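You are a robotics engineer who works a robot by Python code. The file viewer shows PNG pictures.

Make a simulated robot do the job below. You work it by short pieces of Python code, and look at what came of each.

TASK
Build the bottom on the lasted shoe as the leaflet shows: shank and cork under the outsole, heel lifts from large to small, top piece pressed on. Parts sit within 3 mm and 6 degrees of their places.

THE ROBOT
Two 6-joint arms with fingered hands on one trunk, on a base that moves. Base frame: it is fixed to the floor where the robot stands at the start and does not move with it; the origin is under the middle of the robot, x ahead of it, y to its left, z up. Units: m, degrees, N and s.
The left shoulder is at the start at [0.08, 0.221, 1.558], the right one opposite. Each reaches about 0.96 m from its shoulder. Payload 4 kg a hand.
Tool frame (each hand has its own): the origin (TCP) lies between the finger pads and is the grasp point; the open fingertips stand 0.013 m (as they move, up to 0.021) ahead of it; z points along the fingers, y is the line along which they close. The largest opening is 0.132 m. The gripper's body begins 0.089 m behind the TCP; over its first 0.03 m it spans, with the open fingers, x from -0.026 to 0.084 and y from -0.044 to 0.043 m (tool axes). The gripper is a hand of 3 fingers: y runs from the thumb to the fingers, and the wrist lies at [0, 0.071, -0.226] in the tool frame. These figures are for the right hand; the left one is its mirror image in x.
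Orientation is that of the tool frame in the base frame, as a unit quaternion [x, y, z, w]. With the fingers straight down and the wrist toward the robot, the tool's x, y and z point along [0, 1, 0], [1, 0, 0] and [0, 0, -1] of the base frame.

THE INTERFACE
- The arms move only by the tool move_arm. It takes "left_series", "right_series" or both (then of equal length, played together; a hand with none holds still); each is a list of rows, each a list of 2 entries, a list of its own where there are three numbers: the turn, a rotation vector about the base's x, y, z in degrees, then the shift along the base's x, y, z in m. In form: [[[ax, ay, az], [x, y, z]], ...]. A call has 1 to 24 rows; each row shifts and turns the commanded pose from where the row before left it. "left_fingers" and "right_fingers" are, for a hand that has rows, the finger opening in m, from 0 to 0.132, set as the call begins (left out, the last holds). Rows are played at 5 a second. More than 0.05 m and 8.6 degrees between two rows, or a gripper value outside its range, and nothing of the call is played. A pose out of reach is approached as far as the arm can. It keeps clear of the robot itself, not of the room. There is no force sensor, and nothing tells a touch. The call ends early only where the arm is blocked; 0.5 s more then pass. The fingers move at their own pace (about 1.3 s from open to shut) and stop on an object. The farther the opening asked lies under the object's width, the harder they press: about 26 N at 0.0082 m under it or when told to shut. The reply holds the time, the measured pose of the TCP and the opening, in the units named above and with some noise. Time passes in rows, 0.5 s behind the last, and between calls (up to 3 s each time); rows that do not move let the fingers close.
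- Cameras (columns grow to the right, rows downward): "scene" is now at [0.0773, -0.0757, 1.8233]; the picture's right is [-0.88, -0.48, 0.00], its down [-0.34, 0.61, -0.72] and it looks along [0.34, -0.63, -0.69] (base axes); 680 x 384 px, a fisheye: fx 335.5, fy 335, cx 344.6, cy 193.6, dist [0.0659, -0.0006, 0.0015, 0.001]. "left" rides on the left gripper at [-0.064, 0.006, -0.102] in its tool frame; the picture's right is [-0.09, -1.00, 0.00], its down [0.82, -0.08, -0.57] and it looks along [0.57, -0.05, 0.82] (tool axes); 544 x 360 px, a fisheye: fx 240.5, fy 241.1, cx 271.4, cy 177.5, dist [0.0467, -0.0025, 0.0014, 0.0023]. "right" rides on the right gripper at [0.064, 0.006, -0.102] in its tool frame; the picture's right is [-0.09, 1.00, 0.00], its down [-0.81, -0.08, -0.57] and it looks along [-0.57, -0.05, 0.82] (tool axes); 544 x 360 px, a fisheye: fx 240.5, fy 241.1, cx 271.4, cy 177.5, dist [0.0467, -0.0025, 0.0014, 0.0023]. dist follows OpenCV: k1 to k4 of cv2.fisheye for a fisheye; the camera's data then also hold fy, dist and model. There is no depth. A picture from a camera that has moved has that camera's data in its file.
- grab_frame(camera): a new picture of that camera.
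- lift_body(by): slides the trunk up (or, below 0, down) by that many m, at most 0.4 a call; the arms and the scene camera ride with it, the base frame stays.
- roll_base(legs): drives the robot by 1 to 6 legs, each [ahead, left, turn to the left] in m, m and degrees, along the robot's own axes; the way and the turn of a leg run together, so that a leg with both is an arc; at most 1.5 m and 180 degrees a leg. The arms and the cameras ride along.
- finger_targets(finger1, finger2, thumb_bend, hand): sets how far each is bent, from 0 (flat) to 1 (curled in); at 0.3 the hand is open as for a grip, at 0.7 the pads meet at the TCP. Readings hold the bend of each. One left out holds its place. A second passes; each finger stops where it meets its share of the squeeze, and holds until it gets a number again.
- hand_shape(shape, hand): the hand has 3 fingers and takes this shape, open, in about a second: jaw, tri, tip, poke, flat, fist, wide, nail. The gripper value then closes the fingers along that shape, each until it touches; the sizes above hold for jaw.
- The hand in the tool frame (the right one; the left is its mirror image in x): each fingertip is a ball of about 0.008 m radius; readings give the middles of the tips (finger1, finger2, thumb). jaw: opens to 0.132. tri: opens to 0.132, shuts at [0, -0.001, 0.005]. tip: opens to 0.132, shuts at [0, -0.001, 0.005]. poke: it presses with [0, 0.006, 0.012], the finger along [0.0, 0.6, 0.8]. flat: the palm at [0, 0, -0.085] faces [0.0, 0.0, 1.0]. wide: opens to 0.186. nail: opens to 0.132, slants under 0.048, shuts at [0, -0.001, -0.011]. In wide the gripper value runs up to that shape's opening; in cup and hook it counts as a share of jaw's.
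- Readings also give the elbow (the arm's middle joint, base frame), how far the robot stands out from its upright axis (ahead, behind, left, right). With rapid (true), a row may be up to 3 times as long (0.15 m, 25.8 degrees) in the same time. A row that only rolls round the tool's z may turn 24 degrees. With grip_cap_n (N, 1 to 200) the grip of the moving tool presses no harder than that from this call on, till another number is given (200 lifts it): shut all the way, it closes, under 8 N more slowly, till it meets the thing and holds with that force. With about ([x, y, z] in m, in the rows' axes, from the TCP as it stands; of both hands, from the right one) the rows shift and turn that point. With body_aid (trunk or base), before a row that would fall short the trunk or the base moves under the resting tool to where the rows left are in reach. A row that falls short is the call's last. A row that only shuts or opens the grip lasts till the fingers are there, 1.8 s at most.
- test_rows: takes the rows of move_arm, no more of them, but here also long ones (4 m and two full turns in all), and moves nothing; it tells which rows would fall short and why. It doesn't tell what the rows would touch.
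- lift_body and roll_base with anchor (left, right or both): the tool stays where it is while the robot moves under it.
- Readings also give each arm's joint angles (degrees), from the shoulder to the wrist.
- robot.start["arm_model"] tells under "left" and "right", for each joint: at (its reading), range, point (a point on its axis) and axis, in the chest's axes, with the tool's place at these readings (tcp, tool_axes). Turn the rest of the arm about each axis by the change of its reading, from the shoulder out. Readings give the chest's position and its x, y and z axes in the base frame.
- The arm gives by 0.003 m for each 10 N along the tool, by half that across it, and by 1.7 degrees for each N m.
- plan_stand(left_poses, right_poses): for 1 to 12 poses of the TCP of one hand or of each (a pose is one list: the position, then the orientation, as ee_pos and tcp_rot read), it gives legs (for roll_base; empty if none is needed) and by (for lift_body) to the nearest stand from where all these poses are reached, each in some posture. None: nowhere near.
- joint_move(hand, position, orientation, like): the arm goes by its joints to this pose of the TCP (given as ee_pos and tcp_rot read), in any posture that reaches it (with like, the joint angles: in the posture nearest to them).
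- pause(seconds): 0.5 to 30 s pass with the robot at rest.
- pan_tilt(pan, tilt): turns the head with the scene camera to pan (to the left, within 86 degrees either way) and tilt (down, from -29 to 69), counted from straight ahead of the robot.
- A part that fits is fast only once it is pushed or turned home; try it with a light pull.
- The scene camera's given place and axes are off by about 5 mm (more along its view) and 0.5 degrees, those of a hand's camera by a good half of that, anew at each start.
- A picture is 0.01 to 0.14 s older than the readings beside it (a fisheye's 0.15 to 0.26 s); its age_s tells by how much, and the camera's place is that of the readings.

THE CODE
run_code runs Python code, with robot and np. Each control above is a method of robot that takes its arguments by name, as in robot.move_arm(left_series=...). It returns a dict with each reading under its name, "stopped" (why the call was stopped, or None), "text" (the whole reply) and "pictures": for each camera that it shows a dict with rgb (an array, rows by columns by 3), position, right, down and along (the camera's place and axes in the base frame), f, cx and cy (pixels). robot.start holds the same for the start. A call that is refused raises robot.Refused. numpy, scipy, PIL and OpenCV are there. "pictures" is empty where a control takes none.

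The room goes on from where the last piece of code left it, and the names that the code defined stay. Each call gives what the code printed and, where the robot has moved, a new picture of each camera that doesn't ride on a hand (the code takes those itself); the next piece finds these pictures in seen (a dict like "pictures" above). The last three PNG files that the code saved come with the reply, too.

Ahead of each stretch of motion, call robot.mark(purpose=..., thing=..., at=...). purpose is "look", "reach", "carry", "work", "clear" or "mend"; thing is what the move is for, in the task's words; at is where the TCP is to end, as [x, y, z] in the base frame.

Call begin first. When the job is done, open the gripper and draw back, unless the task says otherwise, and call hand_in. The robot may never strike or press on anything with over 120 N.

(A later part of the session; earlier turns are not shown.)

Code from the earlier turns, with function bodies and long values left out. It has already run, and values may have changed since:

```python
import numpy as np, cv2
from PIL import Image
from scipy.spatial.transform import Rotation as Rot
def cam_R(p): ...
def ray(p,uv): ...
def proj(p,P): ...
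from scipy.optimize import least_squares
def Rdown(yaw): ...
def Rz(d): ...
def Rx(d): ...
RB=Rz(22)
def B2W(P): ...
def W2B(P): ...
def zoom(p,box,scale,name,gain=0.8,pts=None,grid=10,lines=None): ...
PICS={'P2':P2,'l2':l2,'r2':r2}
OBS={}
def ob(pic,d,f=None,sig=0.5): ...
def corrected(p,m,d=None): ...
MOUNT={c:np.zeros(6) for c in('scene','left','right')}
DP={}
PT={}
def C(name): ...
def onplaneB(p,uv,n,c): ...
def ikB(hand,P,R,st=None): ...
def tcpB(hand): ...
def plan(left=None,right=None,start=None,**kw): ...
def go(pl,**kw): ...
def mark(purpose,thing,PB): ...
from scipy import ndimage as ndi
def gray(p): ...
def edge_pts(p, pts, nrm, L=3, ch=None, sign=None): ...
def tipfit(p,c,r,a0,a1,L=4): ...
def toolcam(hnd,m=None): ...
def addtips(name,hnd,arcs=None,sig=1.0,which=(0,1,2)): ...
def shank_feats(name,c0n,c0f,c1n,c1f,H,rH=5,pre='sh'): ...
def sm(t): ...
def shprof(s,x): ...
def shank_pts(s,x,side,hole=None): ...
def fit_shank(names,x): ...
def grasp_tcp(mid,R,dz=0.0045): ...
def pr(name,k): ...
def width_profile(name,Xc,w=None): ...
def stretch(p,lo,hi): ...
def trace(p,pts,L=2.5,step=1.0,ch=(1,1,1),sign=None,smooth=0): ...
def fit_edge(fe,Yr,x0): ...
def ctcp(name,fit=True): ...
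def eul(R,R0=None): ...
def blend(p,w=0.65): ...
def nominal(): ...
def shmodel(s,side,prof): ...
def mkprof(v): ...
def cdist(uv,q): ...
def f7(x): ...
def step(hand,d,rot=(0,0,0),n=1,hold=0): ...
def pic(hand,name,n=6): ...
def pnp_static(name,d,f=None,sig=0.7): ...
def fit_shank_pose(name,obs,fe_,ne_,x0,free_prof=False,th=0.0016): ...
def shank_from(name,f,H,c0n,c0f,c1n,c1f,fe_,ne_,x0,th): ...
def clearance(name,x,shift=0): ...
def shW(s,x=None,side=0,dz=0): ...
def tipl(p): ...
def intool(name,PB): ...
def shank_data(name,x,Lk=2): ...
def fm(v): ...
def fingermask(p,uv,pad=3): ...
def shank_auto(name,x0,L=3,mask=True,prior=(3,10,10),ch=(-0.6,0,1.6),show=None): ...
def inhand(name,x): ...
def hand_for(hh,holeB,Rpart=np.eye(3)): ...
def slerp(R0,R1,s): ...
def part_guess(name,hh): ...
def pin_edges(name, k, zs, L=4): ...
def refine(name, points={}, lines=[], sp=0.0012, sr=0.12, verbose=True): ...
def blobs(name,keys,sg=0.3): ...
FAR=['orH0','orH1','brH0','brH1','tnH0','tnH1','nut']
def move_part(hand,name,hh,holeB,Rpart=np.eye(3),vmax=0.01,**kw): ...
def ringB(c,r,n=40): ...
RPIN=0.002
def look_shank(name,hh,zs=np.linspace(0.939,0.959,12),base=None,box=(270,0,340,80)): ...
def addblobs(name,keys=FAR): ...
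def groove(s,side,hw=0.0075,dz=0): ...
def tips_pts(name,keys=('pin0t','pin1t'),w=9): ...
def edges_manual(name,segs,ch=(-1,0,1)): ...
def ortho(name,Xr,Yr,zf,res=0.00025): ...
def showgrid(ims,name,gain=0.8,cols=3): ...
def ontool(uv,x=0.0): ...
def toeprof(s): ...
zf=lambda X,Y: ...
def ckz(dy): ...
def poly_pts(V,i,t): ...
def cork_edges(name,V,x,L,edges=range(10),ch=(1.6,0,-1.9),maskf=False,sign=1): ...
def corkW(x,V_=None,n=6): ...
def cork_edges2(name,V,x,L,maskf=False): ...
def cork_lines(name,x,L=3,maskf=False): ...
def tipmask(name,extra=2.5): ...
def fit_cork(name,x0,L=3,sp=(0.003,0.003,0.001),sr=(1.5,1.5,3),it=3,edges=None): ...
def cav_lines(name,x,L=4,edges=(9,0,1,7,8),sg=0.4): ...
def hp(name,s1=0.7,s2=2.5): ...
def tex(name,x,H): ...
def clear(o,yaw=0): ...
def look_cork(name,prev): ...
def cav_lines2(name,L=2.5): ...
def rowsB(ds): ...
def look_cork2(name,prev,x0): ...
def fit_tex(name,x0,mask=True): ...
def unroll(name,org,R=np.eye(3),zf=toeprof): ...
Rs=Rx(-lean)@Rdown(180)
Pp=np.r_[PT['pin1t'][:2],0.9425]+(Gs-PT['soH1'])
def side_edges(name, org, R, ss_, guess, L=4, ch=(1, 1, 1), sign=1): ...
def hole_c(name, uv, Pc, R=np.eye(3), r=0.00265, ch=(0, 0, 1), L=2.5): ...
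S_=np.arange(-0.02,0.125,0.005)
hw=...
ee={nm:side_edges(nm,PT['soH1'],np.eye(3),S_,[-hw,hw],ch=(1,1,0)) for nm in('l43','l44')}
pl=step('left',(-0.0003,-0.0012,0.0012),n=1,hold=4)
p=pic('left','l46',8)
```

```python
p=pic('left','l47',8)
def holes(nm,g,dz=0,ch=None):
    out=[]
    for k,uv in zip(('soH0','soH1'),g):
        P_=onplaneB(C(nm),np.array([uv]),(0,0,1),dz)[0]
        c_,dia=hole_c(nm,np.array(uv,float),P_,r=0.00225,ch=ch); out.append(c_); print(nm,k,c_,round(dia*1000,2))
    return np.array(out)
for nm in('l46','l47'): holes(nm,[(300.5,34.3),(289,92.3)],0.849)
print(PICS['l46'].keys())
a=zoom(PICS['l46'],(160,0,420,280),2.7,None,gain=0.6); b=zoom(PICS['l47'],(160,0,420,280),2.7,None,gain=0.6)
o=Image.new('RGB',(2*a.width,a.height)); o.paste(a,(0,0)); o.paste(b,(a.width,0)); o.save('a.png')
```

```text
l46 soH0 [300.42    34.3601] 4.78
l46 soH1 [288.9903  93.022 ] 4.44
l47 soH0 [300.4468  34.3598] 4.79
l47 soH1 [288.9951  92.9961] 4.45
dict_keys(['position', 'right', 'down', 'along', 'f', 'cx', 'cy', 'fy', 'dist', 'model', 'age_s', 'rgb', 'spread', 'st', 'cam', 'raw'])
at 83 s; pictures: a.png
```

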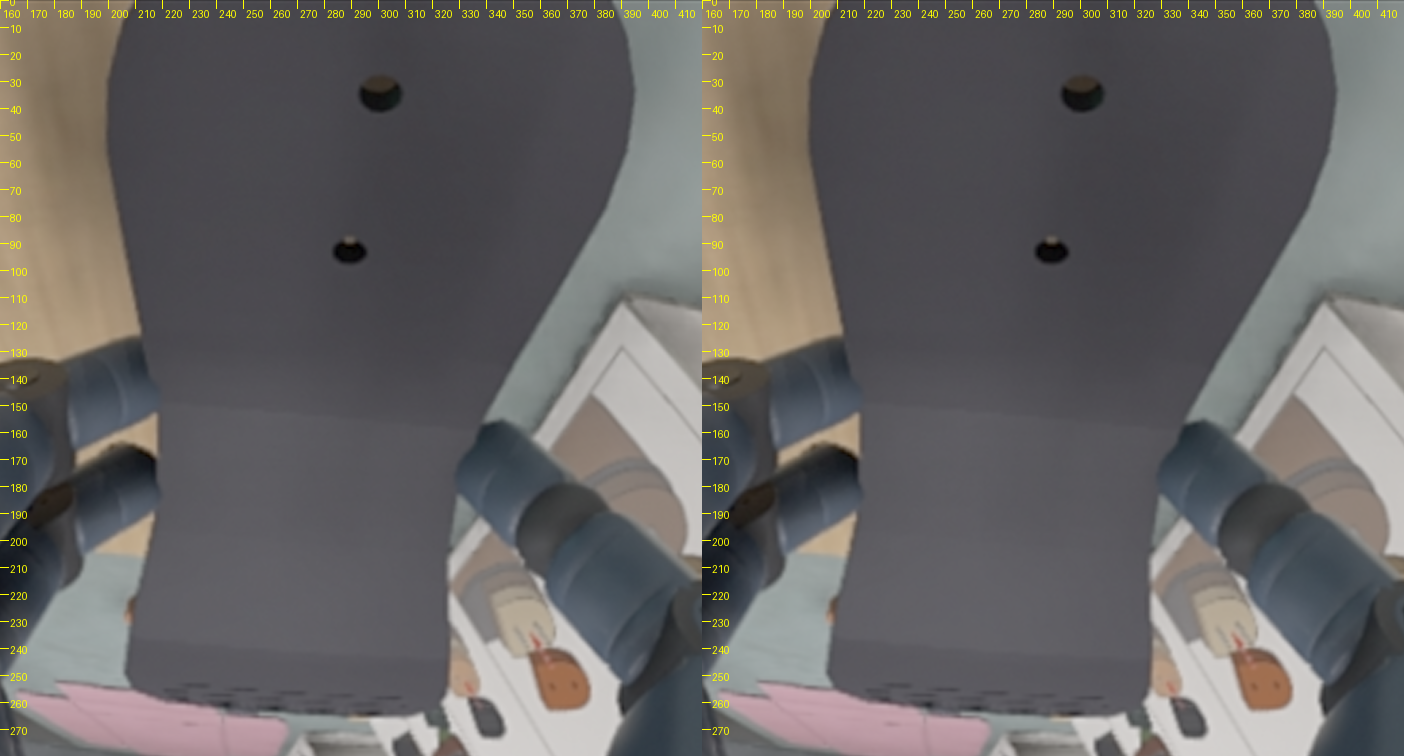

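```python
SS=np.arange(-0.028,0.112,0.002); hw=np.interp(SS,[-0.03,-0.025,-0.01,0.01,0.035,0.05,0.06,0.08,0.1,0.125],[0.0275,0.029,0.0305,0.0303,0.0285,0.0288,0.030,0.0355,0.0405,0.042])
e=side_edges('l44',PT['soH1'],np.eye(3),SS,[-hw,hw],ch=(1,1,0),L=3); e=ndi.median_filter(e,(1,3),mode='nearest')
SO=[np.c_[e[i],-SS,toeprof(SS)] for i in(0,1)]
HL=np.array([[0,0.024,0],[0,0,0.]]); HL[0,0]=PT['soH0'][0]-PT['soH1'][0]
def T_(x,M): return np.atleast_2d(M)@Rot.from_rotvec(x[3:6]).as_matrix().T+x[:3]
def fit_so(name,x0,hg=None,Ls=(6,3,2),usehole=True,show=True):
    c=C(name); x=x0.copy(); tm=tipmask(name,6); hs=None
    for L in Ls:
        E=[]
        for i in(0,1):
            uv=proj(c,B2W(T_(x,SO[i]))); d=np.gradient(ndi.gaussian_filter1d(uv,1.5,axis=0,mode='nearest'),axis=0); d/=np.linalg.norm(d,axis=1)[:,None]; n=np.c_[d[:,1],-d[:,0]]; n*=np.sign(n[:,:1])*(1 if i else -1)
            q,st=edge_pts(PICS[name],uv,n,L,ch=(1,1,0),sign=1); ok=(st>8)&tm(uv)&(uv[:,1]>3); E.append((SO[i][ok],q[ok],n[ok]))
        if usehole:
            g=proj(c,B2W(T_(x,HL))) if (hg is None or hs is not None) else np.array(hg,float)
            hs=np.array([hole_c(name,g[j],T_(x,HL[j])[0],Rot.from_rotvec(x[3:6]).as_matrix(),r=0.00225,ch=None)[0] for j in(0,1)])
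        f=lambda x:np.concatenate([((proj(c,B2W(T_(x,A)))-q)*n).sum(1)/0.6 for A,q,n in E]+([((proj(c,B2W(T_(x,HL)))-hs)/0.25).ravel()] if usehole else [])+[(x-x0)/np.array([0.005]*3+[0.1]*3)])
        s=least_squares(f,x,x_scale=0.001,loss='soft_l1'); x=s.x
    sd=np.sqrt(np.diag(np.linalg.inv(s.jac.T@s.jac)))
    if show: print(name,'sole',x[:3].round(4),np.degrees(x[3:]).round(2),'+-',(sd[:3]*1000).round(2),np.degrees(sd[3:]).round(2),'rms',np.sqrt(np.mean(s.fun[:-6]**2)).round(2),'inhand',inhand(name,x)[0],(Rot.from_matrix(inhand(name,x)[1]@Rs).as_rotvec()*57.3).round(2), None if hs is None else (proj(c,B2W(T_(x,HL)))-hs).round(1).tolist())
    return x,E
x44,_=fit_so('l44',np.r_[PT['soH1'],0,0,0]); hs_=inhand('l44',x44)
x45,_=fit_so('l45',part_guess('l45',hs_),[(299,29.3),(288.3,88.8)])
x47,E=fit_so('l47',part_guess('l47',hs_),[(300.4,34.3),(289,93)]); hso=inhand('l47',x47)
zoom(PICS['l47'],(160,0,420,280),4,'a.png',gain=0.6,lines=[proj(C('l47'),B2W(T_(x47,A))) for A in SO],pts=proj(C('l47'),B2W(T_(x47,HL))))
PIN=PT['pin1t'].copy()
Pq,Rq=hand_for(hso,PIN+[0,0,0.005+0.012]); print(Pq,eul(Rq,Rdown(180)),ikB('left',Pq,Rq))
```

```text
l44 sole [ 0.3746 -1.0374  0.8259] [-0.05 -0.05  0.02] +- [0.04 0.1  0.08] [0.15 0.18 0.07] rms 0.35 inhand [-0.0417  0.0003 -0.0101] [-0.07 -0.03  0.06] [[0.1, -0.3], [-0.4, 0.3]]
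l45 sole [ 0.3726 -1.036   0.8269] [ 0.25 -0.16  0.21] +- [0.04 0.1  0.09] [0.17 0.23 0.09] rms 0.44 inhand [-0.0432  0.0005 -0.0109] [ 0.09 -0.34 -0.08] [[0.2, -0.2], [-0.3, 0.4]]
l47 sole [ 0.3739 -1.0382  0.8509] [ 3.35 -0.08  0.19] +- [0.04 0.09 0.08] [0.17 0.2  0.07] rms 0.73 inhand [-0.0424  0.0004 -0.0134] [ 0.22 -3.54  0.09] [[0.1, -0.2], [-0.5, 0.2]]
[ 0.1393 -1.3765  1.0047] [-27.94   0.23   0.04] ([-61.0, 13.0, 0.0, 104.0, -23.0, -75.0, -112.0], np.float64(39.9))
at 83 s; pictures: a.png
```

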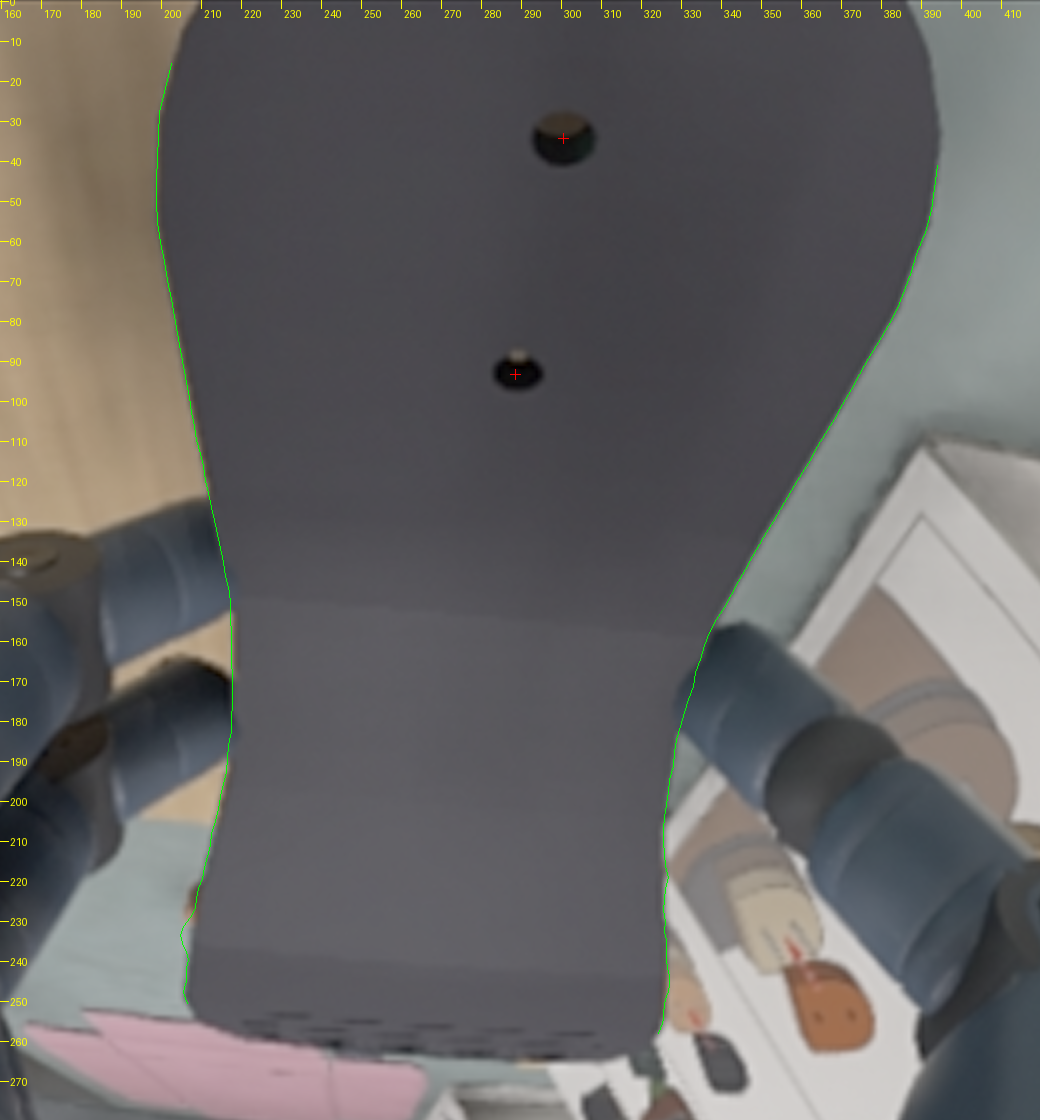

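```python
P0,R0=tcpB('left')
A_=Pq+[0.042,0,0]
way=[((0.35,-1.14,0.935),slerp(R0,Rq,0.5)),((0.265,-1.295,1.005),Rq),(A_,Rq)]
pl=plan(left=way,vmax=0.035)
mark('carry','outsole',Pq-[0,0,0.053])
r=go(pl,grip_cap_n=22)
p=pic('left','l48',8)
zoom(p,(0,0,544,360),2.5,'a.png',grid=20,pts=[pr('l48',k) for k in('pin0t','pin1t')+tuple(FAR)])
```

```text
left rows 12 max [0.64  0.042] min margin 9.8 end q [ -57.   16.    0.  100.  -20.  -72. -115.]
stopped: None | t 86.4 | base [0.2074, -1.106, 22.7] | chest [0.2116, -1.1094, 1.4402]
  left [0.6835, -1.2087, 1.0012] [0.804, -0.542, 0.199, 0.138] w 0.0538 q [-57.2, 15.4, 0.0, 100.3, -20.4, -72.9, -114.7]
  right [0.6466, -1.6797, 1.1001] [-0.003, 1.0, -0.002, 0.002] w 0.1321 q [72.4, 20.2, 0.0, 116.9, -25.1, -102.7, -153.1]
  B left [ 0.1809 -1.3767  1.0012] [[-0.0118, 0.0338, 0.0044], [0.0124, 0.0356, 0.0049], [-0.0004, -0.0355, 0.0044]]
at 86 s; pictures: scene, a.png
```

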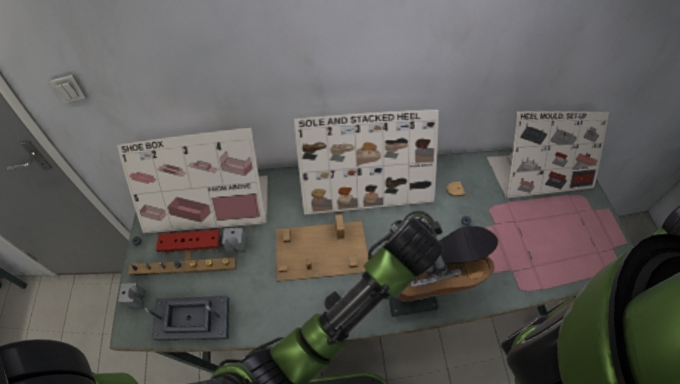

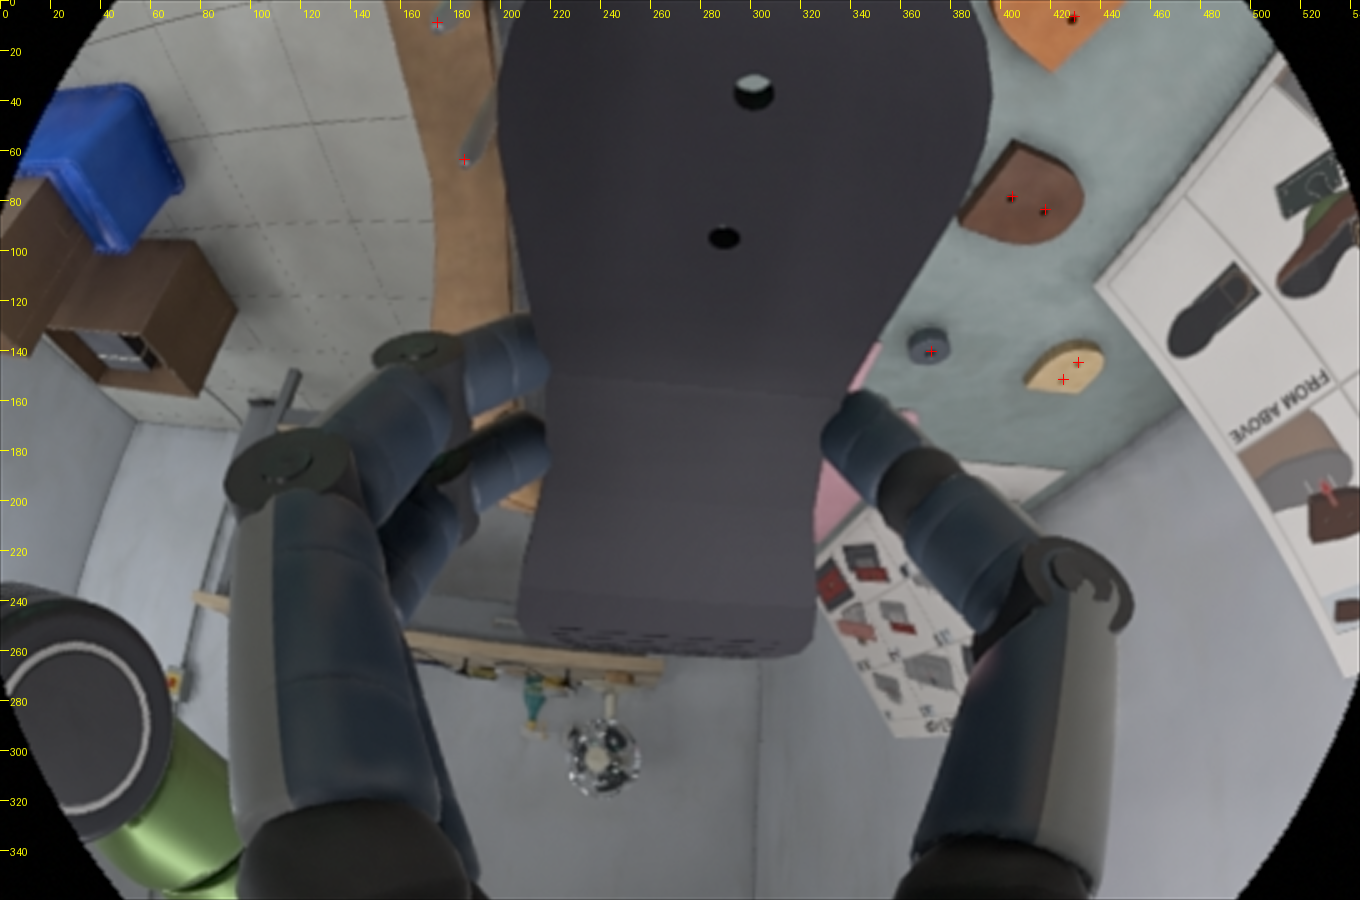

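```python
name='l48'; p=PICS[name]
pts=blobs(name,FAR); refine(name,pts,sp=0.0015)
def pinlines(k,z0,z1):
    zs=np.linspace(z0,z1,25); c=C(name); out=[]
    A=np.c_[np.tile(PT[k][:2],(25,1)),zs]; o=W2B(c['position']); v=A-o; t=np.cross(v,[0,0,1]); t/=np.linalg.norm(t,axis=1)[:,None]
    return [proj(c,B2W(A+t*RPIN)),proj(c,B2W(A-t*RPIN))]
print(RPIN)
zoom(p,(155,0,215,80),14,'a.png',pts=[pr(name,'pin0t'),pr(name,'pin1t')],lines=pinlines('pin0t',0.95,0.976)+pinlines('pin1t',0.95,0.976))
zoom(p,(155,0,215,80),14,'b.png')
x48,E=fit_so(name,part_guess(name,hso),[(301.4,37),(289.5,95)])
```

```text
l48 shift B mm [ 0.52  1.02 -0.27] +- [0.75 0.62 0.97] rot [ 0.03 -0.01  0.1 ]
    {'orH1': [-0.1, -0.1], 'brH0': [0.1, 0.1], 'brH1': [-0.1, 0.0], 'tnH0': [-0.0, -0.1], 'tnH1': [0.1, -0.0], 'nut': [0.0, 0.0]} []
0.002
l48 sole [ 0.181  -1.3321  0.9938] [ 1.05  0.2  -0.1 ] +- [0.04 0.09 0.08] [0.17 0.19 0.07] rms 0.67 inhand [-0.0419  0.0003 -0.0142] [ 0.14 -4.64  0.18] [[0.1, -0.1], [-0.4, 0.2]]
at 86 s; pictures: a.png, b.png
```

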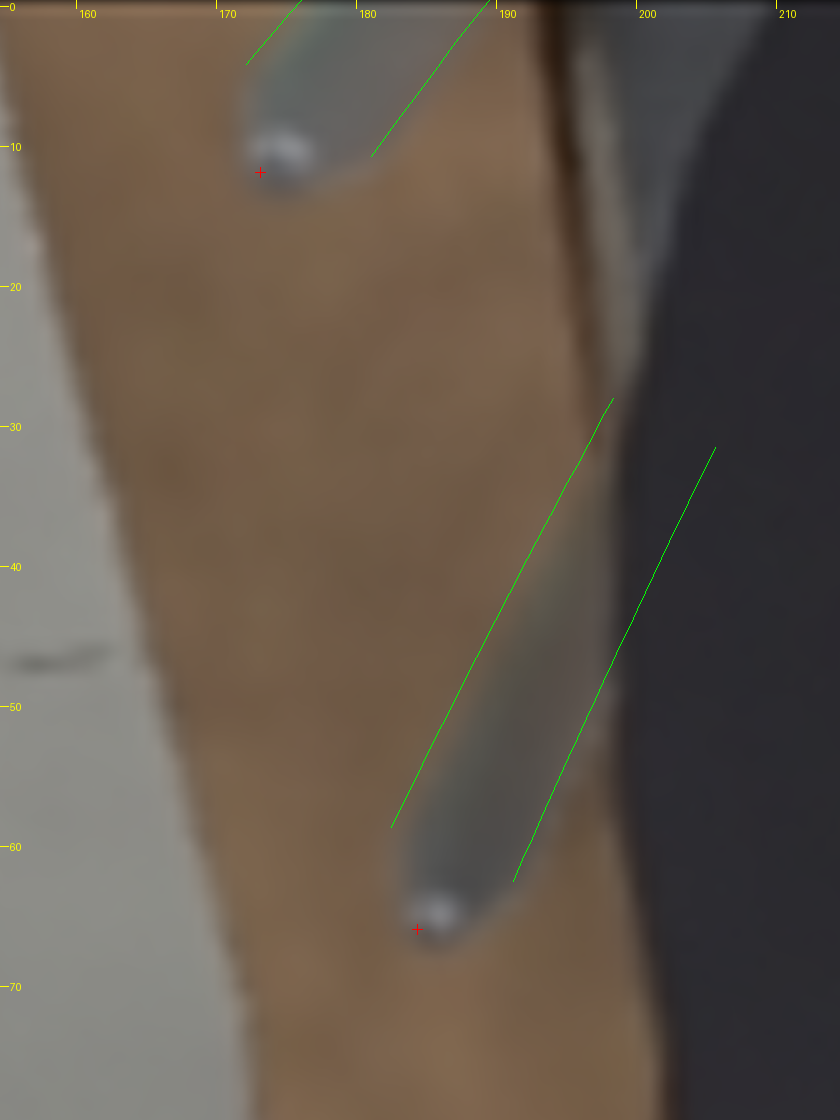

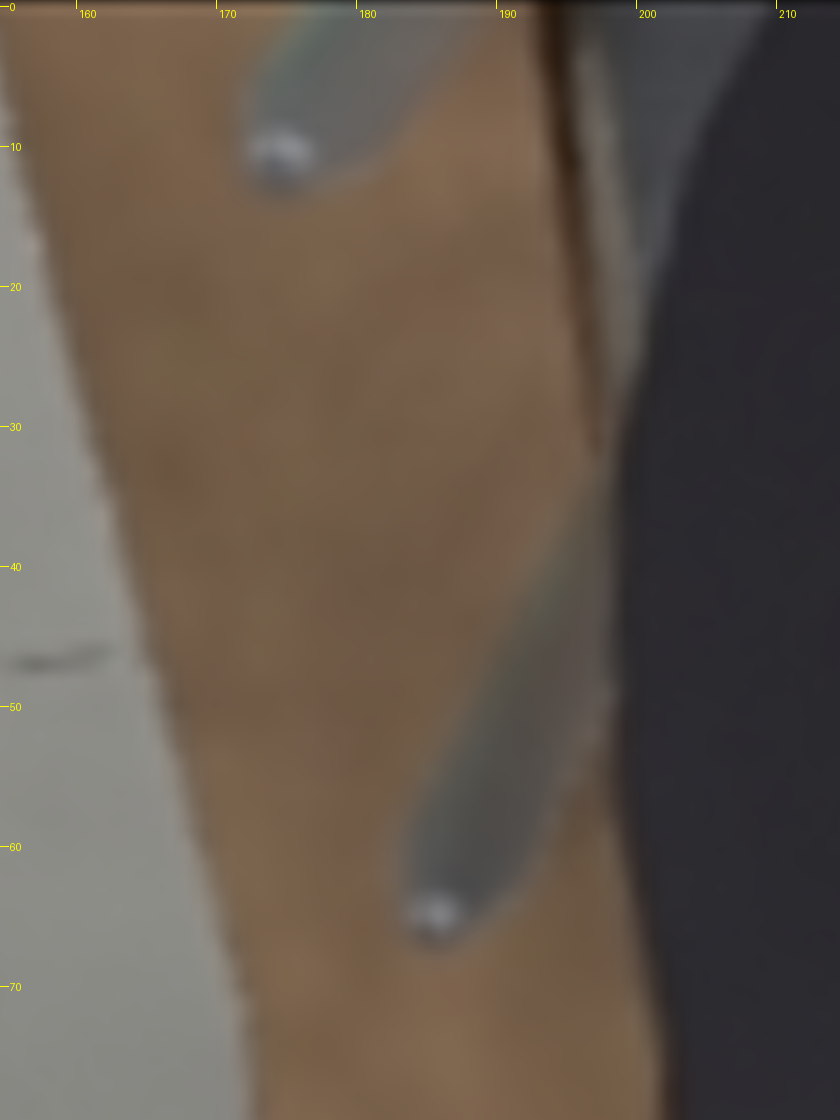

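```python
pts=blobs('l48',FAR); pts.update({'pin0t':(np.array([174.6,11.2]),0.35),'pin1t':(np.array([185.6,65.3]),0.35)})
refine('l48',pts,sp=0.0015)
x48,E=fit_so('l48',part_guess('l48',hso),[(301.4,37),(289.5,95)]); hso=inhand('l48',x48)
P,R=ctcp('l48'); Pq,Rq=hand_for(hso,PIN+[0,0,0.005+0.004],Rx(-0.3)@Rz(0.4))
print(Pq-P)
r=go(plan(left=[(Pq+[0.012,0,0.004],Rq),(Pq,Rq)],start={'left':(P,R)},vmax=0.012))
p=pic('left','l49',8)
refine('l49',blobs('l49',FAR),sp=0.0015)
x49,E=fit_so('l49',part_guess('l49',hso),[(301.4,37),(289.5,95)])
zoom(p,(0,0,544,360),2.5,'a.png',grid=20)
zoom(p,(275,20,325,110),10,'b.png',gain=0.6,pts=[pr('l49','pin0t'),pr('l49','pin1t')])
```

```text
l48 shift B mm [0.09 0.95 0.17] +- [0.34 0.31 0.43] rot [ 0.07 -0.02  0.13]
    {'orH1': [-0.0, 0.0], 'brH0': [0.2, 0.0], 'brH1': [-0.0, 0.0], 'tnH0': [-0.0, -0.1], 'tnH1': [0.1, -0.1], 'nut': [0.1, -0.0], 'pin0t': [0.0, 0.0], 'pin1t': [-0.1, -0.0]} []
l48 sole [ 0.1806 -1.3321  0.9942] [ 1.09  0.19 -0.07] +- [0.04 0.09 0.08] [0.17 0.19 0.07] rms 0.67 inhand [-0.0419  0.0003 -0.0142] [ 0.14 -4.64  0.18] [[0.1, -0.1], [-0.4, 0.2]]
[-0.0413 -0.0005 -0.0045]
left rows 4 max [0.777 0.014] min margin 42.1 end q [ -61.   12.    0.  104.  -23.  -73. -110.]
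stopped: None | t 87.6 | base [0.2074, -1.106, 22.7] | chest [0.2112, -1.1096, 1.4402]
  left [0.6459, -1.226, 0.9997] [0.805, -0.537, 0.208, 0.139] w 0.0538 q [-61.8, 11.7, 0.0, 104.5, -23.9, -74.2, -109.9]
  right [0.6464, -1.68, 1.1] [-0.003, 1.0, -0.002, 0.002] w 0.1321 q [72.4, 20.2, 0.0, 116.8, -25.2, -102.7, -153.1]
  B left [ 0.1396 -1.3787  0.9997] [[-0.0118, 0.0338, 0.0044], [0.0124, 0.0356, 0.0049], [-0.0004, -0.0355, 0.0044]]
l49 shift B mm [3.19 0.64 0.78] +- [0.92 0.65 1.02] rot [-0.01 -0.08  0.05]
    {'orH1': [0.0, 0.0], 'brH0': [0.0, -0.0], 'brH1': [-0.0, -0.0], 'tnH0': [0.0, 0.0], 'tnH1': [-0.0, 0.1], 'nut': [0.3, -0.1]} []
l49 sole [ 0.1422 -1.3339  0.9927] [ 0.09 -0.32  0.51] +- [0.04 0.1  0.08] [0.18 0.2  0.08] rms 0.65 inhand [-0.0419  0.0002 -0.0142] [ 0.16 -4.69  0.2 ] [[0.1, -0.3], [-0.4, 0.2]]
at 88 s; pictures: scene, a.png, b.png
```

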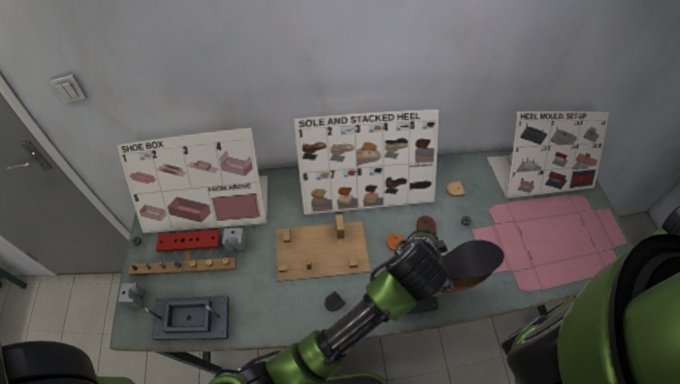

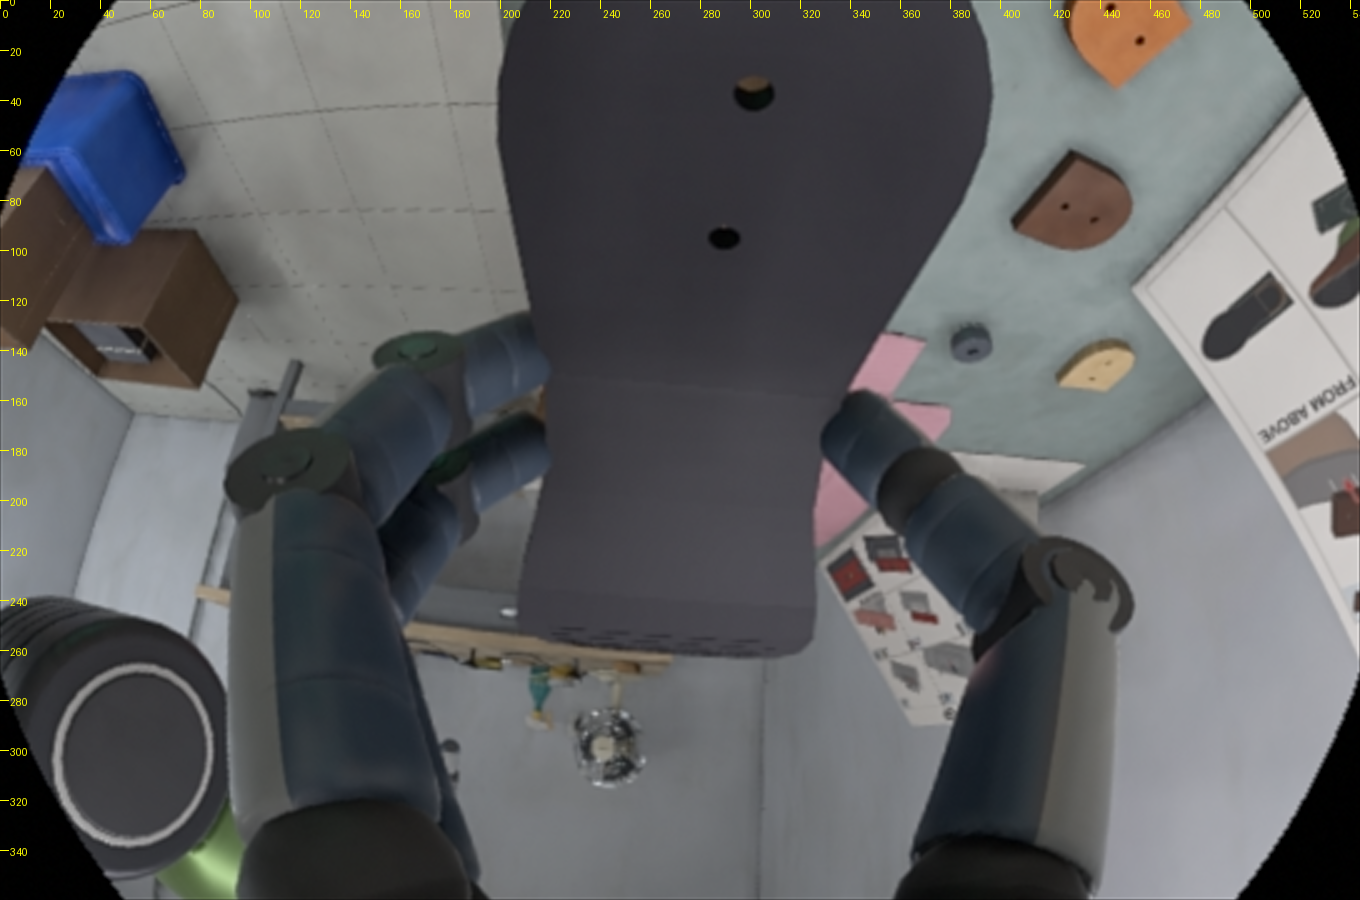

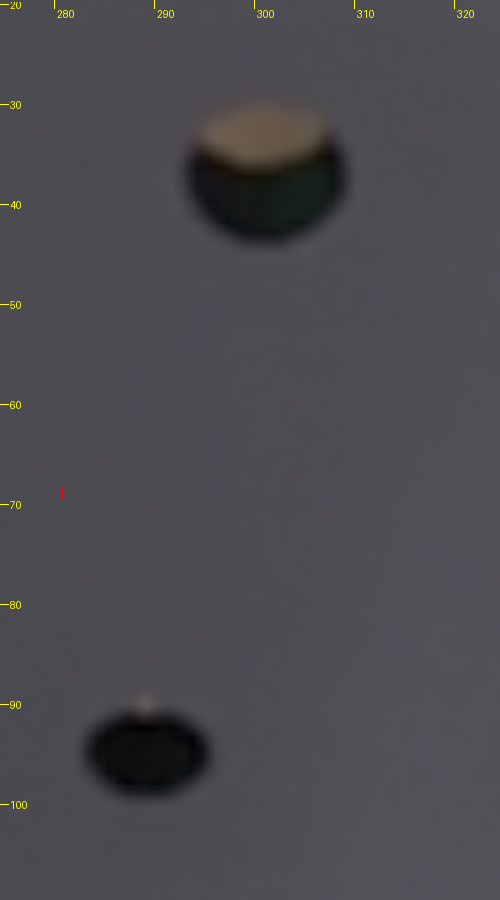

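```python
_G={}
def gimg(name):
    if name not in _G or _G[name][0] is not PICS[name]:
        a=np.asarray(PICS[name]['rgb'],float); _G[name]=(PICS[name],[ndi.spline_filter(ndi.gaussian_filter(a[...,c],0.6)) for c in range(3)])
    return _G[name][1]
def samp(name,uv): return np.stack([ndi.map_coordinates(g,[uv[...,1],uv[...,0]],order=3,prefilter=False,mode='nearest') for g in gimg(name)],-1)
def nrm_(v): v=v-v.mean(0); return v/(np.linalg.norm(v)+1e-6)
PW=6; OFF=np.array([(i,j) for j in range(-PW,PW+1) for i in range(-PW,PW+1)],float)
def patch3(ref,uv,Xw,n=None):
    c=C(ref); D=ray(c,uv+OFF); o=c['position']; n=(Xw-o) if n is None else n
    return o+D*(((Xw-o)@n)/(D@n))[:,None]
def match(ref,uv,Xw,name,n=None,R=2):
    t=nrm_(samp(ref,uv+OFF)); W=patch3(ref,uv,Xw,n); u=proj(C(name),W); c0=u[len(u)//2]
    if not(8<c0[0]<536 and 8<c0[1]<352): return None
    cand=[(i,j) for i in range(-R,R+1) for j in range(-R,R+1)]; sc=[(nrm_(samp(name,u+d))*t).sum() for d in cand]
    s=least_squares(lambda d:(nrm_(samp(name,u+d))-t).ravel(),np.array(cand[int(np.argmax(sc))],float)+0.01,method='lm',max_nfev=25)
    return c0+s.x,1-s.cost,s.jac.T@s.jac
def mkmask(polys):
    m=np.zeros((360,544),np.uint8)
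    for q in polys: cv2.fillPoly(m,[np.array(q,np.int32)],255)
    return m
m48=mkmask([[(12,60),(60,15),(150,10),(160,120),(135,135),(85,165),(80,230),(10,225)],[(402,10),(490,10),(535,70),(535,260),(465,260),(455,215),(385,165),(362,150),(362,125),(395,80)],[(180,272),(330,272),(335,228),(345,212),(380,250),(355,340),(200,340)]])
g48=gray(PICS['l48']).astype(np.float32); F=cv2.goodFeaturesToTrack(g48,110,0.004,9,mask=m48,blockSize=5)[:,0].astype(float); print(len(F))
LM=[]
for uv in F:
    c=C('l48'); d=ray(c,uv)[0]; t=nrm_(samp('l48',uv+OFF)); best_=(-1,)
    for rho in np.arange(0.15,3.3,0.04):
        Xw=c['position']+d/rho; sc=(nrm_(samp('l49',proj(C('l49'),patch3('l48',uv,Xw))))*t).sum()
        if sc>best_[0]: best_=(sc,Xw)
    LM.append(dict(uv=uv,X=best_[1],sc=best_[0]))
for l in LM:
    XB=W2B(l['X']); l['n']=np.array([0,0,1.]) if (abs(XB[2]-0.803)<0.02 and XB[0]>0.1) else None
print(np.array([np.r_[l['uv'],W2B(l['X']),l['sc']] for l in LM]).round(2))
```

```text
110
[[493.   106.     0.47  -1.41   0.85   1.  ]
 [514.    86.     0.47  -1.37   0.85   1.  ]
 [535.   247.     0.58  -1.48   1.03   1.  ]
 [502.   117.     0.48  -1.41   0.87   1.  ]
 [525.   215.     0.55  -1.47   0.98   1.  ]
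 [521.   203.     0.54  -1.47   0.97   1.  ]
 [509.   164.     0.51  -1.45   0.92   0.99]
 [354.   231.     0.52  -2.04   0.84   0.69]
 [365.   252.     0.51  -1.95   0.94   0.99]
 [229.   310.     0.01  -3.39   1.23   0.65]
 [526.   151.     0.51  -1.41   0.92   1.  ]
 [511.    75.     0.47  -1.36   0.84   1.  ]
 [494.   173.     0.51  -1.48   0.92   1.  ]
 [519.   158.     0.51  -1.43   0.92   0.99]
 [233.   296.     0.03  -3.39   1.11   0.75]
 [340.   238.     0.46  -2.04   0.87   0.99]
 [348.   218.     0.67  -2.45   0.66   0.41]
 [509.   204.     0.54  -1.48   0.96   1.  ]
 [469.   141.     0.48  -1.48   0.86   1.  ]
 [243.   292.     0.11  -3.23   1.06   0.78]
 [345.   256.     0.49  -2.07   0.93   0.99]
 [251.   311.     0.19  -3.39   1.22   0.86]
 [ 78.   158.    -1.14  -2.56   0.37   0.99]
 [357.   261.     0.52  -2.03   0.95   0.99]
 [353.   242.     0.49  -2.     0.89   1.  ]
 [405.    56.     0.34  -1.42   0.8    1.  ]
 [240.   313.     0.1   -3.39   1.24   0.82]
 [226.   272.    -0.03  -3.22   0.92   0.93]
 [ 17.   135.    -1.22  -2.07   0.51   0.98]
 [513.   117.     0.49  -1.4    0.88   1.  ]
 [244.   304.     0.13  -3.23   1.16   0.89]
 [359.   280.     0.55  -2.09   1.01   0.99]
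 [370.   284.     0.6   -2.1    1.03   0.88]
 [ 55.   143.    -1.16  -2.32   0.4    0.99]
 [ 40.   141.    -1.34  -2.32   0.39   0.99]
 [375.   254.     0.33  -1.57   1.01   0.43]
 [348.   268.     0.52  -2.13   0.96   0.99]
 [404.    79.     0.35  -1.44   0.81   0.99]
 [438.   114.     0.44  -1.49   0.81   1.  ]
 [430.   146.     0.49  -1.57   0.81   0.94]
 [532.   197.     0.54  -1.45   0.97   0.97]
 [340.   228.     0.45  -2.01   0.85   0.99]
 [ 49.   135.    -1.19  -2.26   0.38   0.98]
 [334.   249.     0.47  -2.14   0.89   0.99]
 [ 18.    72.    -1.04  -1.77   0.35   1.  ]
 [424.   189.     0.64  -1.79   0.79   0.99]
 [439.   143.     0.51  -1.57   0.8    1.  ]
 [417.    85.     0.37  -1.45   0.81   0.99]
 [410.   153.     0.46  -1.6    0.81   0.99]
 [252.   272.     0.17  -3.23   0.9    0.96]
 [ 39.    98.    -1.06  -1.97   0.34   0.99]
 [ 39.   153.    -1.34  -2.36   0.46   0.99]
 [ 55.   169.    -2.53  -3.58   0.01   0.96]
 [377.   133.     0.37  -1.57   0.8    0.99]
 [472.   125.     0.47  -1.46   0.85   1.  ]
 [363.   270.     0.53  -2.03   0.98   0.99]
 [243.   279.     0.1   -3.4    0.95   0.66]
 [217.   279.    -0.12  -3.38   0.98   0.98]
 [486.   134.     0.48  -1.45   0.87   1.  ]
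 [365.   138.     0.35  -1.58   0.81   1.  ]
 [519.    97.     0.48  -1.38   0.86   1.  ]
 [528.   115.     0.49  -1.38   0.89   0.92]
 [473.    79.     0.45  -1.41   0.81   0.99]
 [213.   289.    -0.14  -3.38   1.06   0.98]
 [254.   299.     0.18  -1.6    1.07   0.86]
 [472.   165.     0.49  -1.5    0.89   0.97]
 [ 49.    98.    -1.02  -2.01   0.31   0.99]
 [ 72.    76.    -1.    -2.04   0.1    1.  ]
 [421.   153.     0.47  -1.59   0.82   0.99]
 [ 95.   124.    -1.16  -2.59   0.04   1.  ]
 [373.   272.     0.59  -2.07   0.99   0.98]
 [ 57.    93.    -1.07  -2.06   0.21   0.99]
 [ 69.    56.    -0.93  -1.9    0.1    1.  ]
 [ 89.   141.    -1.19  -2.64   0.17   1.  ]
 [343.   247.     0.47  -2.04   0.9    0.99]
 [ 52.    34.    -0.99  -1.75   0.08   1.  ]
 [358.   293.     0.57  -2.16   1.06   1.  ]
 [207.   273.    -0.21  -3.36   0.94   0.98]
 [529.    70.     0.51  -1.35   0.83   0.22]
 [476.    66.     0.44  -1.39   0.81   0.99]
 [ 85.    54.    -0.86  -1.93   0.05   0.99]
 [428.    68.     0.38  -1.42   0.8    0.99]
 [ 77.    97.    -1.06  -2.21   0.11   0.99]
 [504.   191.     0.53  -1.48   0.94   1.  ]
 [455.    92.     0.45  -1.44   0.8    0.99]
 [102.    90.    -3.87  -4.9   -2.81   0.92]
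 [ 26.    63.    -1.01  -1.76   0.3    0.98]
 [ 30.   132.    -1.27  -2.17   0.42   0.99]
 [448.   102.     0.45  -1.46   0.81   0.99]
 [123.    46.    -0.59  -1.91   0.05   0.96]
 [140.    87.    -0.51  -2.11   0.15   0.81]
 [ 30.    72.    -1.01  -1.81   0.32   0.99]
 [431.   156.     0.51  -1.6    0.81   1.  ]
 [531.   177.     0.55  -1.44   0.94   0.83]
 [501.    30.     4.98  -2.27  -3.45   0.74]
 [350.   278.     0.53  -2.13   1.     0.99]
 [528.   167.     0.52  -1.43   0.93   1.  ]
 [111.   118.    -0.81  -2.34   0.18   0.98]
 [ 62.    45.    -0.95  -1.83   0.09   1.  ]
 [434.    77.     0.39  -1.43   0.81   1.  ]
 [522.   192.     0.53  -1.45   0.95   1.  ]
 [489.   115.     0.48  -1.43   0.85   1.  ]
 [419.    28.     0.33  -1.37   0.81   0.99]
 [127.   118.    -0.95  -2.67  -0.09   0.89]
 [362.   125.     0.83  -2.43   0.01   0.89]
 [468.    71.     0.44  -1.4    0.8    0.99]
 [482.    58.     0.45  -1.38   0.8    0.99]
 [535.   104.     0.43  -1.35   0.91   0.27]
 [221.   294.    -0.07  -3.39   1.1    0.96]
 [137.   119.    -1.23  -3.2   -0.51   0.93]]
at 88 s; pictures: none, as the robot has not moved
```

```python
from scipy.sparse import lil_matrix
LM=[l for l in LM if l['sc']>0.75]
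FIX={}
FIX['l48']=(dict(pts),[])
DP['l42']=DP.get('l42',np.zeros(6)); refine('l42',blobs('l42',FAR),verbose=False)
tm=tipmask('l42',6)
for L_ in(5,3):
    Ls=[(A[tm(q)],q[tm(q)],n[tm(q)],sg) for k,(A,q,n,sg) in enumerate(cav_lines2('l42',L_)) if k in(0,3,4,5,8,9) and tm(q).sum()]; refine('l42',blobs('l42',FAR),Ls,sp=0.002,verbose=L_==3)
FIX['l42']=(blobs('l42',FAR),Ls); FIX['l40']=(blobs('l40',FAR),cav_lines2('l40',3))
for nm in('l49','l21','l17','l27'): FIX[nm]=(blobs(nm,FAR),[])
def observe(names,R=2,thr=0.95):
    for l in LM:
        l.setdefault('obs',{}); l['obs']['l48']=(l['uv'],np.eye(2))
        for nm in names:
            m=match('l48',l['uv'],l['X'],nm,l['n'],R); l['obs'].pop(nm,None)
            if m is not None and m[1]>thr and np.linalg.norm(m[0]-proj(C(nm),l['X'])[0])<R+1.5:
                w,U=np.linalg.eigh(m[2]); sg=np.sqrt(0.08**2+(1.002-m[1])*0.25/np.maximum(w,1e-6)); l['obs'][nm]=(m[0],(U/sg).T*0.08)
def LBA(names,free_pts=True,sp=0.002,sr=0.12):
    L=[l for l in LM if sum(nm in l['obs'] for nm in names if nm!='l48')>=1]; K=len(names)
    ix={nm:[i for i,l in enumerate(L) if nm in l['obs']] for nm in names}
    D={nm:(np.array([L[i]['obs'][nm][0] for i in ix[nm]]),np.array([L[i]['obs'][nm][1] for i in ix[nm]])) for nm in names}
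    U=np.array([l['uv'] for l in L]); rho0=np.array([1/np.linalg.norm(l['X']-C('l48')['position']) for l in L])
    def unp(x):
        cs={nm:corrected(PICS[nm],MOUNT[PICS[nm]['cam']],x[6*j:6*j+6]) for j,nm in enumerate(names)}; c=cs['l48']
        return cs,c['position']+ray(c,U)/x[6*K:,None]
    def f(x):
        cs,X=unp(x); res=[(x[6*K:]-rho0)/0.3]
        for j,nm in enumerate(names):
            c=cs[nm]; res+=[x[6*j:6*j+3]/sp,x[6*j+3:6*j+6]/np.radians(sr)]
            for k,(uv,sg) in FIX[nm][0].items(): res.append((proj(c,B2W(PT[k]))[0]-uv)/sg)
            for A,q,n,sg in FIX[nm][1]: res.append(((proj(c,B2W(A))-q)*n).sum(1)/sg/1.5)
            if nm!='l48' and len(ix[nm]): res.append(np.einsum('nij,nj->ni',D[nm][1],proj(c,X[ix[nm]])-D[nm][0]).ravel()/0.1)
        return np.concatenate(res)
    x0=np.r_[np.concatenate([DP.get(nm,np.zeros(6)) for nm in names]),rho0]
    s=least_squares(f,x0,x_scale=np.r_[[0.001]*(6*K),[0.01]*len(L)],loss='soft_l1',max_nfev=40); cs,X=unp(s.x); cov=np.linalg.inv(s.jac.T@s.jac)
    for l,x_ in zip(L,X): l['X']=x_
    print('rms',np.sqrt(np.mean(s.fun**2)).round(2))
    for j,nm in enumerate(names):
        old=C(nm)['position']; DP[nm]=s.x[6*j:6*j+6]; Rc=RB.T@cam_R(PICS[nm])
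        print(nm,len(ix[nm]),'shift',(Rc@DP[nm][:3]*1000).round(2),'+-',(np.sqrt(np.diag(Rc@cov[6*j:6*j+3,6*j:6*j+3]@Rc.T))*1000).round(2),'rot',np.degrees(Rc@DP[nm][3:]).round(2),'moved',(W2B(C(nm)['position']-old)*1000).round(2))
NM=['l48','l49','l40','l42','l21','l17','l27']
observe(NM[1:],3,0.9); LBA(NM); observe(NM[1:],1,0.95); LBA(NM)
x49,E=fit_so('l49',part_guess('l49',hso))
```

```text
l42 shift B mm [-0.37 -0.31 -3.82] +- [0.23 0.23 0.33] rot [-0.04 -0.13  0.  ]
    {'orH0': [-0.1, -0.2], 'orH1': [-0.1, -0.0], 'brH0': [0.0, 0.1], 'brH1': [0.0, 0.2], 'tnH0': [0.1, 0.0], 'tnH1': [-0.0, 0.1], 'nut': [0.1, 0.2]} [-0.33, -0.19, 0.3, -0.46, 0.19, 0.02]
rms 0.77
l48 98 shift [0.02 0.82 0.09] +- [0.13 0.12 0.17] rot [ 0.11 -0.06  0.11] moved [-0.06 -0.13 -0.09]
l49 86 shift [3.45 0.76 0.79] +- [0.23 0.16 0.23] rot [-0.02 -0.06  0.01] moved [0.25 0.12 0.01]
l40 49 shift [ 0.01 -0.28 -1.69] +- [0.1  0.15 0.15] rot [-0.01 -0.03  0.04] moved [-0.04 -0.01  0.03]
l42 52 shift [-0.33 -0.11 -3.56] +- [0.2  0.17 0.2 ] rot [-0.08 -0.09  0.03] moved [0.04 0.2  0.26]
l21 80 shift [ 1.73  0.1  -1.07] +- [0.25 0.16 0.24] rot [ 0.03  0.06 -0.05] moved [ 0.38  0.13 -0.06]
l17 87 shift [ 1.43  1.62 -0.78] +- [0.24 0.18 0.24] rot [-0.14 -0.33 -0.07] moved [ 0.09  1.55 -1.35]
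l27 78 shift [-0.57  0.63 -1.53] +- [0.25 0.21 0.28] rot [-0.01 -0.06  0.02] moved [ 0.    0.02 -0.95]
rms 0.66
l48 92 shift [0.02 0.83 0.09] +- [0.13 0.12 0.17] rot [ 0.11 -0.06  0.11] moved [0. 0. 0.]
l49 80 shift [3.4  0.76 0.8 ] +- [0.23 0.16 0.23] rot [-0.01 -0.06  0.01] moved [-0.04 -0.01  0.  ]
l40 42 shift [ 0.01 -0.28 -1.68] +- [0.1  0.15 0.15] rot [-0.01 -0.03  0.04] moved [-0.   -0.    0.01]
l42 46 shift [-0.33 -0.12 -3.55] +- [0.2  0.17 0.2 ] rot [-0.08 -0.1   0.03] moved [ 0.   -0.01  0.01]
l21 76 shift [ 1.7   0.1  -1.08] +- [0.26 0.16 0.24] rot [ 0.03  0.06 -0.04] moved [-0.03 -0.   -0.01]
l17 80 shift [ 1.4   1.6  -0.75] +- [0.24 0.19 0.24] rot [-0.13 -0.33 -0.07] moved [-0.03 -0.02  0.03]
l27 75 shift [-0.56  0.63 -1.52] +- [0.25 0.22 0.28] rot [-0.01 -0.07  0.02] moved [ 0.01 -0.01  0.01]
l49 sole [ 0.1424 -1.3338  0.9927] [ 0.07 -0.3   0.47] +- [0.04 0.1  0.08] [0.18 0.2  0.08] rms 0.65 inhand [-0.0419  0.0002 -0.0142] [ 0.16 -4.68  0.2 ] [[0.1, -0.3], [-0.4, 0.2]]
at 88 s; pictures: none, as the robot has not moved
```

```python
LM=[l for l in LM if len(l['obs'])>=3 or ('l49' in l['obs'] and 'l21' in l['obs'])]; print(len(LM))
def track(name,far=None,extra={},lines=[],verbose=True,Rs_=(3,1)):
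    p=PICS[name]; m=MOUNT[p['cam']]; far=FAR if far is None else far
    DP[name]=np.zeros(6); pts=blobs(name,far); pts.update(extra)
    if len(pts)>1: refine(name,pts,lines,sp=0.002,verbose=False)
    for R_ in Rs_:
        X=[];U=[];W=[]
        for l in LM:
            m_=match(l.get('ref','l48'),l['uv'],l['X'],name,l['n'],R_)
            if m_ is not None and m_[1]>0.95 and np.linalg.norm(m_[0]-proj(C(name),l['X'])[0])<R_+1.0:
                w,U_=np.linalg.eigh(m_[2]); sg=np.sqrt(0.08**2+(1.002-m_[1])*0.25/np.maximum(w,1e-6)); X.append(l['X']); U.append(m_[0]); W.append((U_/sg).T*0.8)
        X,U,W=map(np.array,(X,U,W))
        def f(d):
            c=corrected(p,m,d); res=[d[:3]/0.002,d[3:]/np.radians(0.15),np.einsum('nij,nj->ni',W,proj(c,X)-U).ravel()]
            for k,(uv,sg) in pts.items(): res.append((proj(c,B2W(PT[k]))[0]-uv)/sg)
            for A,q,n,sg in lines: res.append(((proj(c,B2W(A))-q)*n).sum(1)/sg)
            return np.concatenate(res)
        s=least_squares(f,DP[name],loss='soft_l1',x_scale=0.001); DP[name]=s.x
    cov=np.linalg.inv(s.jac.T@s.jac); Rc=RB.T@cam_R(p)
    if verbose: print(name,len(X),'pts shift',(Rc@s.x[:3]*1000).round(2),'+-',(np.sqrt(np.diag(Rc@cov[:3,:3]@Rc.T))*1000).round(2),'rot',np.degrees(Rc@s.x[3:]).round(2),'rms',np.sqrt(np.mean(s.fun**2)).round(2))
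hso=inhand('l49',x49); TS=PIN+[-0.00015,0,0]
r=move_part('left','l49',hso,TS+[0,0,0.007],vmax=0.004)
def look_so(name,usehole=True):
    p=pic('left',name,8); track(name)
    x,E=fit_so(name,part_guess(name,hso),usehole=usehole); print('  H1 - pin mm',((x[:3]-TS)*1000).round(1),' H0 - pin',((T_(x,[[0,0.024,0]])[0]-TS-[0,0.024,0])*1000).round(1))
    zoom(p,(275,20,325,110),10,'b.png',gain=0.6,pts=[pr(name,'pin0t'),pr(name,'pin1t')]); return x
x50=look_so('l50')
```

```text
86
delta mm [-3.9  1.1 -6. ] rot [-0.07  0.3  -0.47]
left rows 2 max [0.282 0.004] min margin 41.6 end q [ -61.   12.    0.  103.  -23.  -73. -110.]
stopped: None | t 88.4 | base [0.2074, -1.106, 22.7] | chest [0.2112, -1.1095, 1.4402]
  left [0.6427, -1.2252, 0.9949] [0.801, -0.541, 0.21, 0.143] w 0.0538 q [-61.7, 10.8, 0.0, 104.6, -23.3, -73.0, -109.9]
  right [0.6464, -1.6799, 1.1001] [-0.003, 1.0, -0.002, 0.002] w 0.1321 q [72.4, 20.2, 0.0, 116.9, -25.1, -102.7, -153.1]
  B left [ 0.1369 -1.3767  0.9949] [[-0.0118, 0.0338, 0.0044], [0.0124, 0.0356, 0.0049], [-0.0004, -0.0355, 0.0044]]
l50 74 pts shift [-0.75 -0.46  0.15] +- [0.21 0.11 0.17] rot [ 0.11 -0.02  0.23] rms 0.64
l50 sole [ 0.1362 -1.3332  0.9866] [-0.1  -0.19  0.07] +- [0.04 0.1  0.08] [0.17 0.21 0.08] rms 0.59 inhand [-0.0418  0.0002 -0.0142] [ 0.2  -4.81  0.19] [[0.2, -0.2], [-0.3, 0.2]]
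  H1 - pin mm [-2.6 -0.4  6.9]  H0 - pin [-2.7 -0.4  6.9]
at 88 s; pictures: scene, b.png
```

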